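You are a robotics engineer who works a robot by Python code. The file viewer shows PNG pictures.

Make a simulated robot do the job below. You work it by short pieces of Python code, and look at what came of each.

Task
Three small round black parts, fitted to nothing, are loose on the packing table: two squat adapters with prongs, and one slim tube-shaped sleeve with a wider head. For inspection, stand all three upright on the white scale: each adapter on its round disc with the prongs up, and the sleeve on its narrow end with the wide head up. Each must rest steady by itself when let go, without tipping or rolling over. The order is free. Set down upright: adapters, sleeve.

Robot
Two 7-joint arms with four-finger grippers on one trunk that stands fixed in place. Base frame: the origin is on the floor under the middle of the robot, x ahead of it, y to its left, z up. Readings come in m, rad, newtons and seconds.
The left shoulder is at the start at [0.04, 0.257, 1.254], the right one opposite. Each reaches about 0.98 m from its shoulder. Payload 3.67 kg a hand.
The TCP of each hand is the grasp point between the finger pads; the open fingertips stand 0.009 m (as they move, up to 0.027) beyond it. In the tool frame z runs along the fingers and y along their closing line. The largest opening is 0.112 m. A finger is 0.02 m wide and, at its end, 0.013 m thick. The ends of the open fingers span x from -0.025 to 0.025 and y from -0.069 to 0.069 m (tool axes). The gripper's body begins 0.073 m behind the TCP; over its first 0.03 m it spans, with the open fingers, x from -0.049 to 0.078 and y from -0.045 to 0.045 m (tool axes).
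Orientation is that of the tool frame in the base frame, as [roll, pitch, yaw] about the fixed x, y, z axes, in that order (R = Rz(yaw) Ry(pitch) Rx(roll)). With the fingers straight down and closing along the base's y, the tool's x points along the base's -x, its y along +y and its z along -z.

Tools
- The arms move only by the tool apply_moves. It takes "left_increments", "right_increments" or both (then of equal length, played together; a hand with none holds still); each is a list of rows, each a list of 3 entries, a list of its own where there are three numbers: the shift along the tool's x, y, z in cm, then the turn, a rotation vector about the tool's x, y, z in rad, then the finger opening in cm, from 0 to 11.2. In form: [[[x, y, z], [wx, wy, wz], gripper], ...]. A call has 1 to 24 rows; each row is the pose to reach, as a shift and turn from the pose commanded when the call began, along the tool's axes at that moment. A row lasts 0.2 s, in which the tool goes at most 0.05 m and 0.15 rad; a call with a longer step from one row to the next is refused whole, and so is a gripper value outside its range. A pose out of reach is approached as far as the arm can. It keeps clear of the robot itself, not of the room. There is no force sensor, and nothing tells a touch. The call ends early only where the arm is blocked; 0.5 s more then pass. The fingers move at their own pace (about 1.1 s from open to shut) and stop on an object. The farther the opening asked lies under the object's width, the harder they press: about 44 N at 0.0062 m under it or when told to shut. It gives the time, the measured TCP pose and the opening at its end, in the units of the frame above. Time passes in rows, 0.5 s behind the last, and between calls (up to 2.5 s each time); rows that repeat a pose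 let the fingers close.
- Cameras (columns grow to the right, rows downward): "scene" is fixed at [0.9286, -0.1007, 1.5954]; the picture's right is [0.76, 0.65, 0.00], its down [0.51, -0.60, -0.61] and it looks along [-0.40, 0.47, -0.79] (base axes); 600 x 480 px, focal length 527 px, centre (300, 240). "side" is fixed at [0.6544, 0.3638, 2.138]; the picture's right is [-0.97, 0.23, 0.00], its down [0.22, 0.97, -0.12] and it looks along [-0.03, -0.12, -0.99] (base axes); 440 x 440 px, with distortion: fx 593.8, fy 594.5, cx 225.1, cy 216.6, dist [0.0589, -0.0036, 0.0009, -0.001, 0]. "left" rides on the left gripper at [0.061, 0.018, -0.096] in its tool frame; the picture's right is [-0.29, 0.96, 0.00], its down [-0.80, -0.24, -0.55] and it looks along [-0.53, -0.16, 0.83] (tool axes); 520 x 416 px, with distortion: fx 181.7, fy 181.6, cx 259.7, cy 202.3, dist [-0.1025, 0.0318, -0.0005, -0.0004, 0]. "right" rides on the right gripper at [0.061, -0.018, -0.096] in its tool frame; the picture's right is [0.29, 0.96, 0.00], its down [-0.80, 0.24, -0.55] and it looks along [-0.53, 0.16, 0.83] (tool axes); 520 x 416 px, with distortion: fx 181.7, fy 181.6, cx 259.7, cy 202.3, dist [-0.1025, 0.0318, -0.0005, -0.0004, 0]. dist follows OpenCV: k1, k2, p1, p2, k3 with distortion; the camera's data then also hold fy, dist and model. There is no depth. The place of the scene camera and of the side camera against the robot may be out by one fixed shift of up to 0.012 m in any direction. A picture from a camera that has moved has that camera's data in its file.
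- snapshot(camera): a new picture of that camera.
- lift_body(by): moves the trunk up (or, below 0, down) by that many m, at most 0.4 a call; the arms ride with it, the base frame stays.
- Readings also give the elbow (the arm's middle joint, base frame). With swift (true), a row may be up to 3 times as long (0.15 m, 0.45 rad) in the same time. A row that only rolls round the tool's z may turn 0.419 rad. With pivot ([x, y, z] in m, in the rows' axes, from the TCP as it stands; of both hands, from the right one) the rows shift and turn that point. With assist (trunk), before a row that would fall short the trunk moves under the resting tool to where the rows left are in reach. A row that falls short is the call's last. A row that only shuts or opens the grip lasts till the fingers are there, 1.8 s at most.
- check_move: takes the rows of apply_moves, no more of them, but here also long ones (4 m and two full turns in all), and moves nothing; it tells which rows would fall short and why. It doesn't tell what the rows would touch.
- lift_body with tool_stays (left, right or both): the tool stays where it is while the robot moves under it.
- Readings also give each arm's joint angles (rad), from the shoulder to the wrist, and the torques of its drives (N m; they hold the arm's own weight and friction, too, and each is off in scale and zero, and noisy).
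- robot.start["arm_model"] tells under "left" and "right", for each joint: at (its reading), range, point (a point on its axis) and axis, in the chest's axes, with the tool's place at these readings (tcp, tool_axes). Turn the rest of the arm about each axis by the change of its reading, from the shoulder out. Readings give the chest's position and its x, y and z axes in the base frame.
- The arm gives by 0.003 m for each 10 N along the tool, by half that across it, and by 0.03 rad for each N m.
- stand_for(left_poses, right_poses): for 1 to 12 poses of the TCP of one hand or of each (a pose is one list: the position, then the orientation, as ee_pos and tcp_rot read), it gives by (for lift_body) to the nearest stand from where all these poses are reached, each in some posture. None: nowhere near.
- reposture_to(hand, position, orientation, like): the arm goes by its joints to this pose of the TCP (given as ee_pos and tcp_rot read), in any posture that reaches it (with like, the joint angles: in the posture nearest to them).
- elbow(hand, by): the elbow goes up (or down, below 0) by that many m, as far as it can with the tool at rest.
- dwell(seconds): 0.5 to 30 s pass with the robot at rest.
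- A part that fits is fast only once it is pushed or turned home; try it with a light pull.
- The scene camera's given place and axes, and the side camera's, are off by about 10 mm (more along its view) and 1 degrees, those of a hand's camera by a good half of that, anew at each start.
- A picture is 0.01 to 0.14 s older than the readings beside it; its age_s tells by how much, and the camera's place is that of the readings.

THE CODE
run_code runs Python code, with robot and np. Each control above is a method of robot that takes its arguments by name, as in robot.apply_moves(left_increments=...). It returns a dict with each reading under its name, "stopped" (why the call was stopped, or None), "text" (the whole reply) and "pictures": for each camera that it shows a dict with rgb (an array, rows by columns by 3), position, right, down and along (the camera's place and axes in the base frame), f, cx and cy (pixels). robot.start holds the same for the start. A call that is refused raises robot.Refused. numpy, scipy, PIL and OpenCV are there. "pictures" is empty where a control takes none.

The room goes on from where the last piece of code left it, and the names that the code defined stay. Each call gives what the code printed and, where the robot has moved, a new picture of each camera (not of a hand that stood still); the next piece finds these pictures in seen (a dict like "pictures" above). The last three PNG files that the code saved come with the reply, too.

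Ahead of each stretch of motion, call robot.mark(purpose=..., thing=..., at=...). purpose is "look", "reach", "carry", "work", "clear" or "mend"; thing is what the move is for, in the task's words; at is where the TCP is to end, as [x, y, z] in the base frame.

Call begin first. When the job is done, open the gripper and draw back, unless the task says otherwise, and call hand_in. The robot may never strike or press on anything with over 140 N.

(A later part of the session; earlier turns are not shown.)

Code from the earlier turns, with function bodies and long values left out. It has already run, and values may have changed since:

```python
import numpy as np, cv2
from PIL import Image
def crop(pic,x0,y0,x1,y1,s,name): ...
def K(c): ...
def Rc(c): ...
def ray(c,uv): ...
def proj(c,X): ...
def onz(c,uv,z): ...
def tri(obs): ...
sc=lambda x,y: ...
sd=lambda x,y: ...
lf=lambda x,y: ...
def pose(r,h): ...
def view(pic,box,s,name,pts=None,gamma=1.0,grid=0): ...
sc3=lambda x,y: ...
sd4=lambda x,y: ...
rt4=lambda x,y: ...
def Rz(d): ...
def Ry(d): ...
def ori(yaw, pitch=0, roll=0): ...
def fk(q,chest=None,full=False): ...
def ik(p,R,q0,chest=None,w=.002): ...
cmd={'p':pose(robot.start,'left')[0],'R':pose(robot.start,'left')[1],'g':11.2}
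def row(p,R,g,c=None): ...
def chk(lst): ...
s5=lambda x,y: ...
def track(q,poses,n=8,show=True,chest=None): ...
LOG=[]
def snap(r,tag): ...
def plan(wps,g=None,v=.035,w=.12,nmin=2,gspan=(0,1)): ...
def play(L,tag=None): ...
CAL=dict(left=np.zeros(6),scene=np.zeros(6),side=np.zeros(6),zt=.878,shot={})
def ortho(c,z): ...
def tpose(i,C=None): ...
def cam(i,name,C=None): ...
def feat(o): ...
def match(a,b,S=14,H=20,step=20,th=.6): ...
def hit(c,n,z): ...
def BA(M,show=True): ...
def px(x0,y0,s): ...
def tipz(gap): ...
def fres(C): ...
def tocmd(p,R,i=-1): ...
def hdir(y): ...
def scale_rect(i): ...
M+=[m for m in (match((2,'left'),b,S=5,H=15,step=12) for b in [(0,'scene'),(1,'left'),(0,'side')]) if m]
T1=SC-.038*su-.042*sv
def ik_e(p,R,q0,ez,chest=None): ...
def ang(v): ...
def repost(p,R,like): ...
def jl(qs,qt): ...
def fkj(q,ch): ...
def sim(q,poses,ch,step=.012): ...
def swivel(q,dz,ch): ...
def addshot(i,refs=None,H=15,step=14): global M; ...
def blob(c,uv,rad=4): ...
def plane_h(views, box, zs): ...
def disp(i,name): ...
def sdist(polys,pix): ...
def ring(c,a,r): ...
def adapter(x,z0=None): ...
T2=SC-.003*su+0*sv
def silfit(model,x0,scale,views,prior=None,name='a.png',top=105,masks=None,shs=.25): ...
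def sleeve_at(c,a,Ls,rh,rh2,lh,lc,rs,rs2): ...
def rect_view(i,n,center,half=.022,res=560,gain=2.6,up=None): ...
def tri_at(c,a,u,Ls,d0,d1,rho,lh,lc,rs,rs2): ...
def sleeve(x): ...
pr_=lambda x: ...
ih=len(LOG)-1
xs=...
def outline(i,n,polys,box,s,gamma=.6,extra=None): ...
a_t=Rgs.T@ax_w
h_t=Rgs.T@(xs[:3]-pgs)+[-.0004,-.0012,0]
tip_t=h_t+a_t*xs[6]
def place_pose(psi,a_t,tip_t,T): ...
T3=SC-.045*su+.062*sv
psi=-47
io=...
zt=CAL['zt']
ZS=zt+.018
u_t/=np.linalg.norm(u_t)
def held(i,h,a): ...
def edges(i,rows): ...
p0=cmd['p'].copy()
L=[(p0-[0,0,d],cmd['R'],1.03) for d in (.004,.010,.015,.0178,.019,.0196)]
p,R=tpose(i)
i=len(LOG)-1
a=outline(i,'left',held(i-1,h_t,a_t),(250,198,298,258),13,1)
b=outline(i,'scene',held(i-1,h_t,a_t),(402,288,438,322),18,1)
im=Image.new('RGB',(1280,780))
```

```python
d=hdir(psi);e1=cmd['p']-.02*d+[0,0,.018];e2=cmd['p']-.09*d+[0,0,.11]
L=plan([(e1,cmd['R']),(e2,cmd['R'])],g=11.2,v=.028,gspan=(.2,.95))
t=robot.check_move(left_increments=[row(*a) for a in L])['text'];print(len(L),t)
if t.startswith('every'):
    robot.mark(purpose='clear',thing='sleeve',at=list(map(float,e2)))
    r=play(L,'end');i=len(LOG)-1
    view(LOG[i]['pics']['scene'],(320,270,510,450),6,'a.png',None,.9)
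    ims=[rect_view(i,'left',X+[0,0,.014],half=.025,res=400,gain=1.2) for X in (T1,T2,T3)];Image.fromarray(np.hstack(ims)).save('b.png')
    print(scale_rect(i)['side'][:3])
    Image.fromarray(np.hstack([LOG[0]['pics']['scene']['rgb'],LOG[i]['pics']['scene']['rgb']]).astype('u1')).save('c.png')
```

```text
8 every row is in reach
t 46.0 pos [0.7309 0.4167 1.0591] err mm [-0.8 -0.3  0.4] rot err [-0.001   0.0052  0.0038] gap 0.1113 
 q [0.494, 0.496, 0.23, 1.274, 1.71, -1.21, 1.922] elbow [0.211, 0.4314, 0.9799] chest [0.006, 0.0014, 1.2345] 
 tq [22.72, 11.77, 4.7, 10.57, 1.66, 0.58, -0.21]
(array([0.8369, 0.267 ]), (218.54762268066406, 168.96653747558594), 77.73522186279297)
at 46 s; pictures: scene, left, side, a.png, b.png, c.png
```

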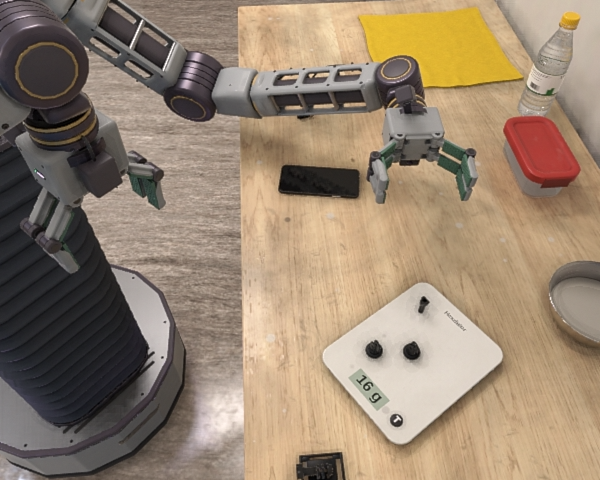

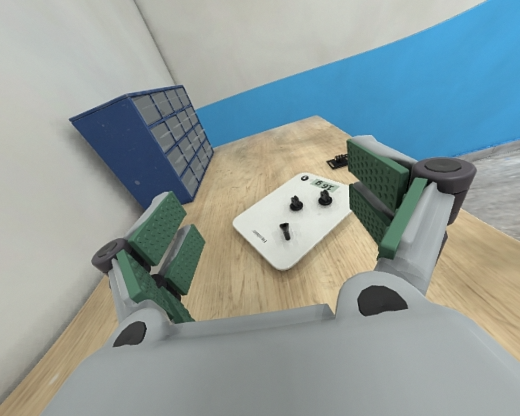

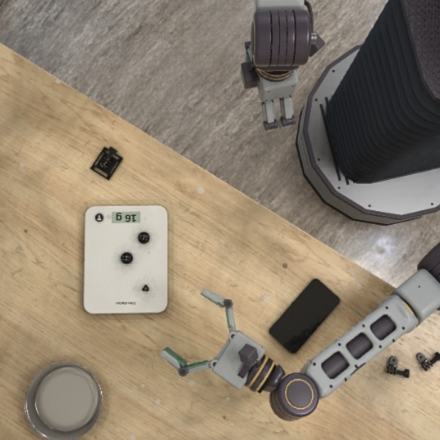

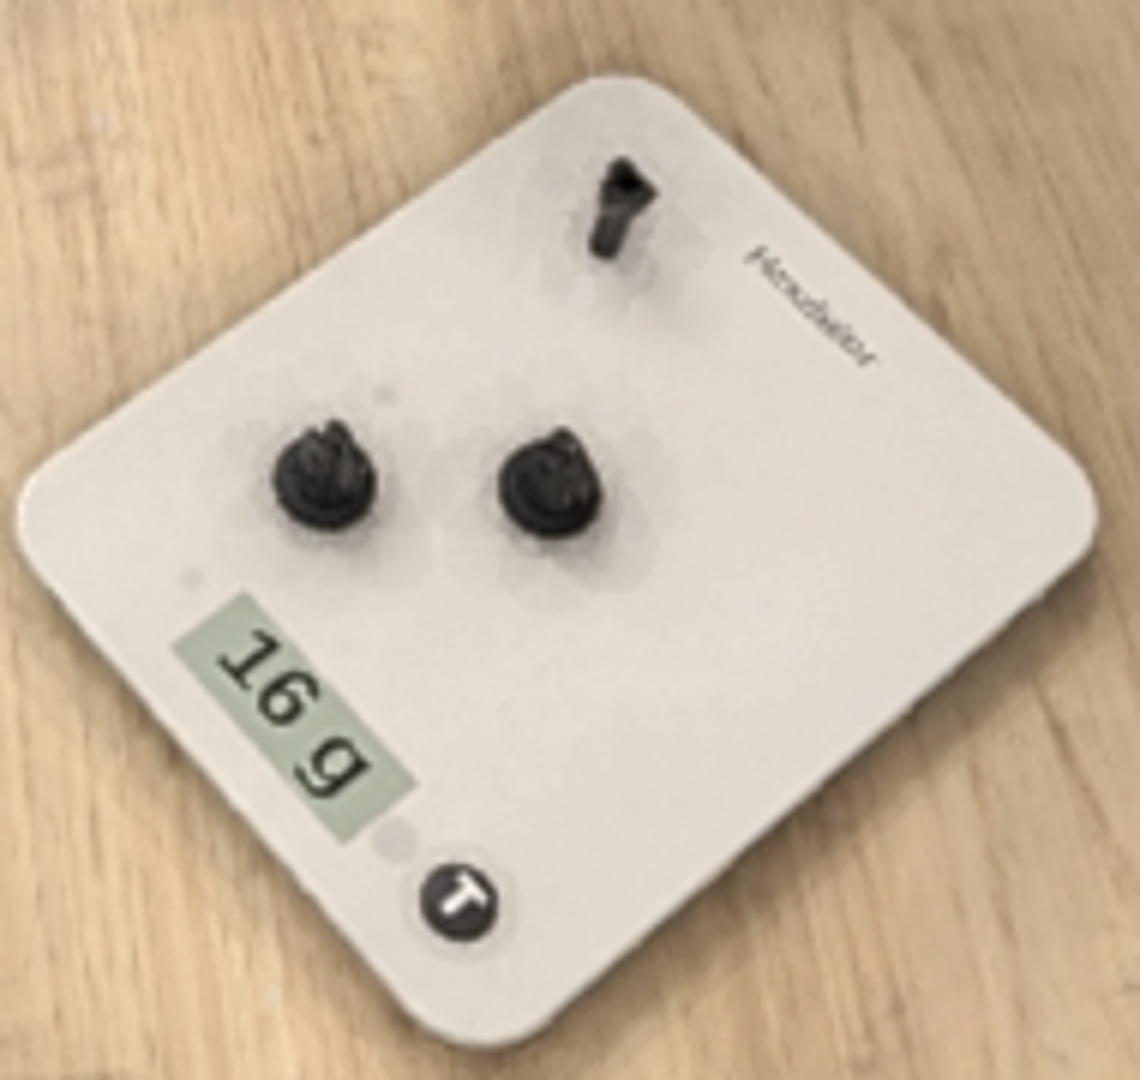

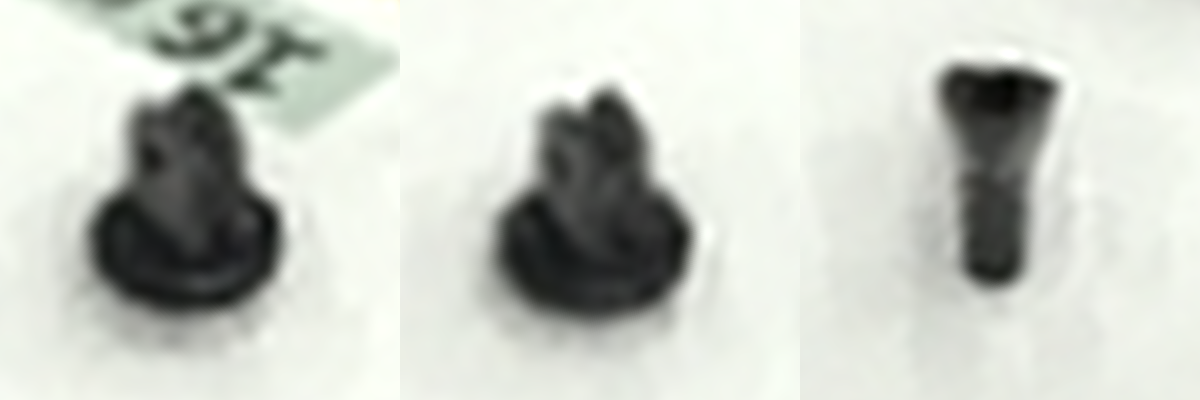

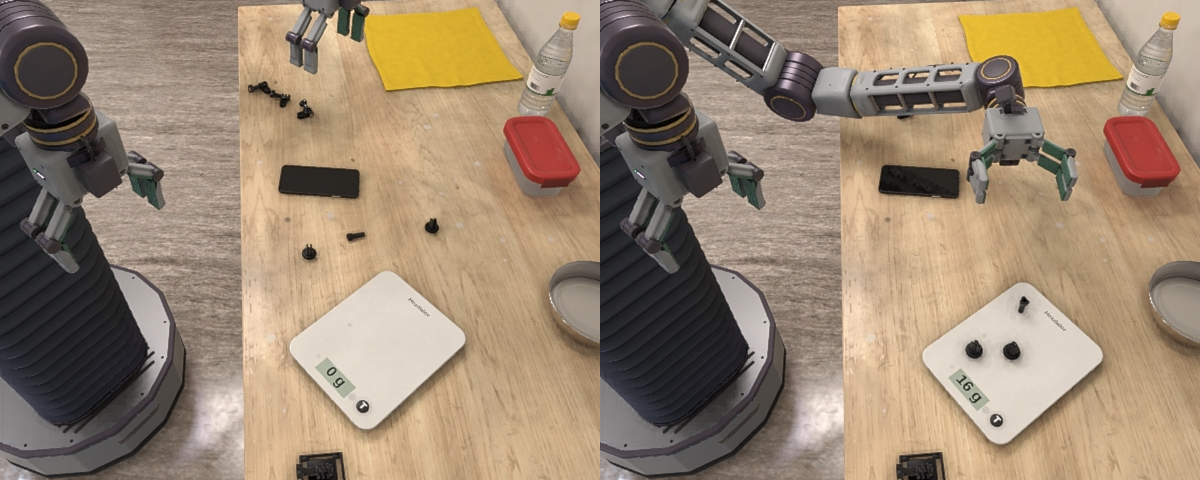

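Request:
hand_in()

```text
Handed in.
```

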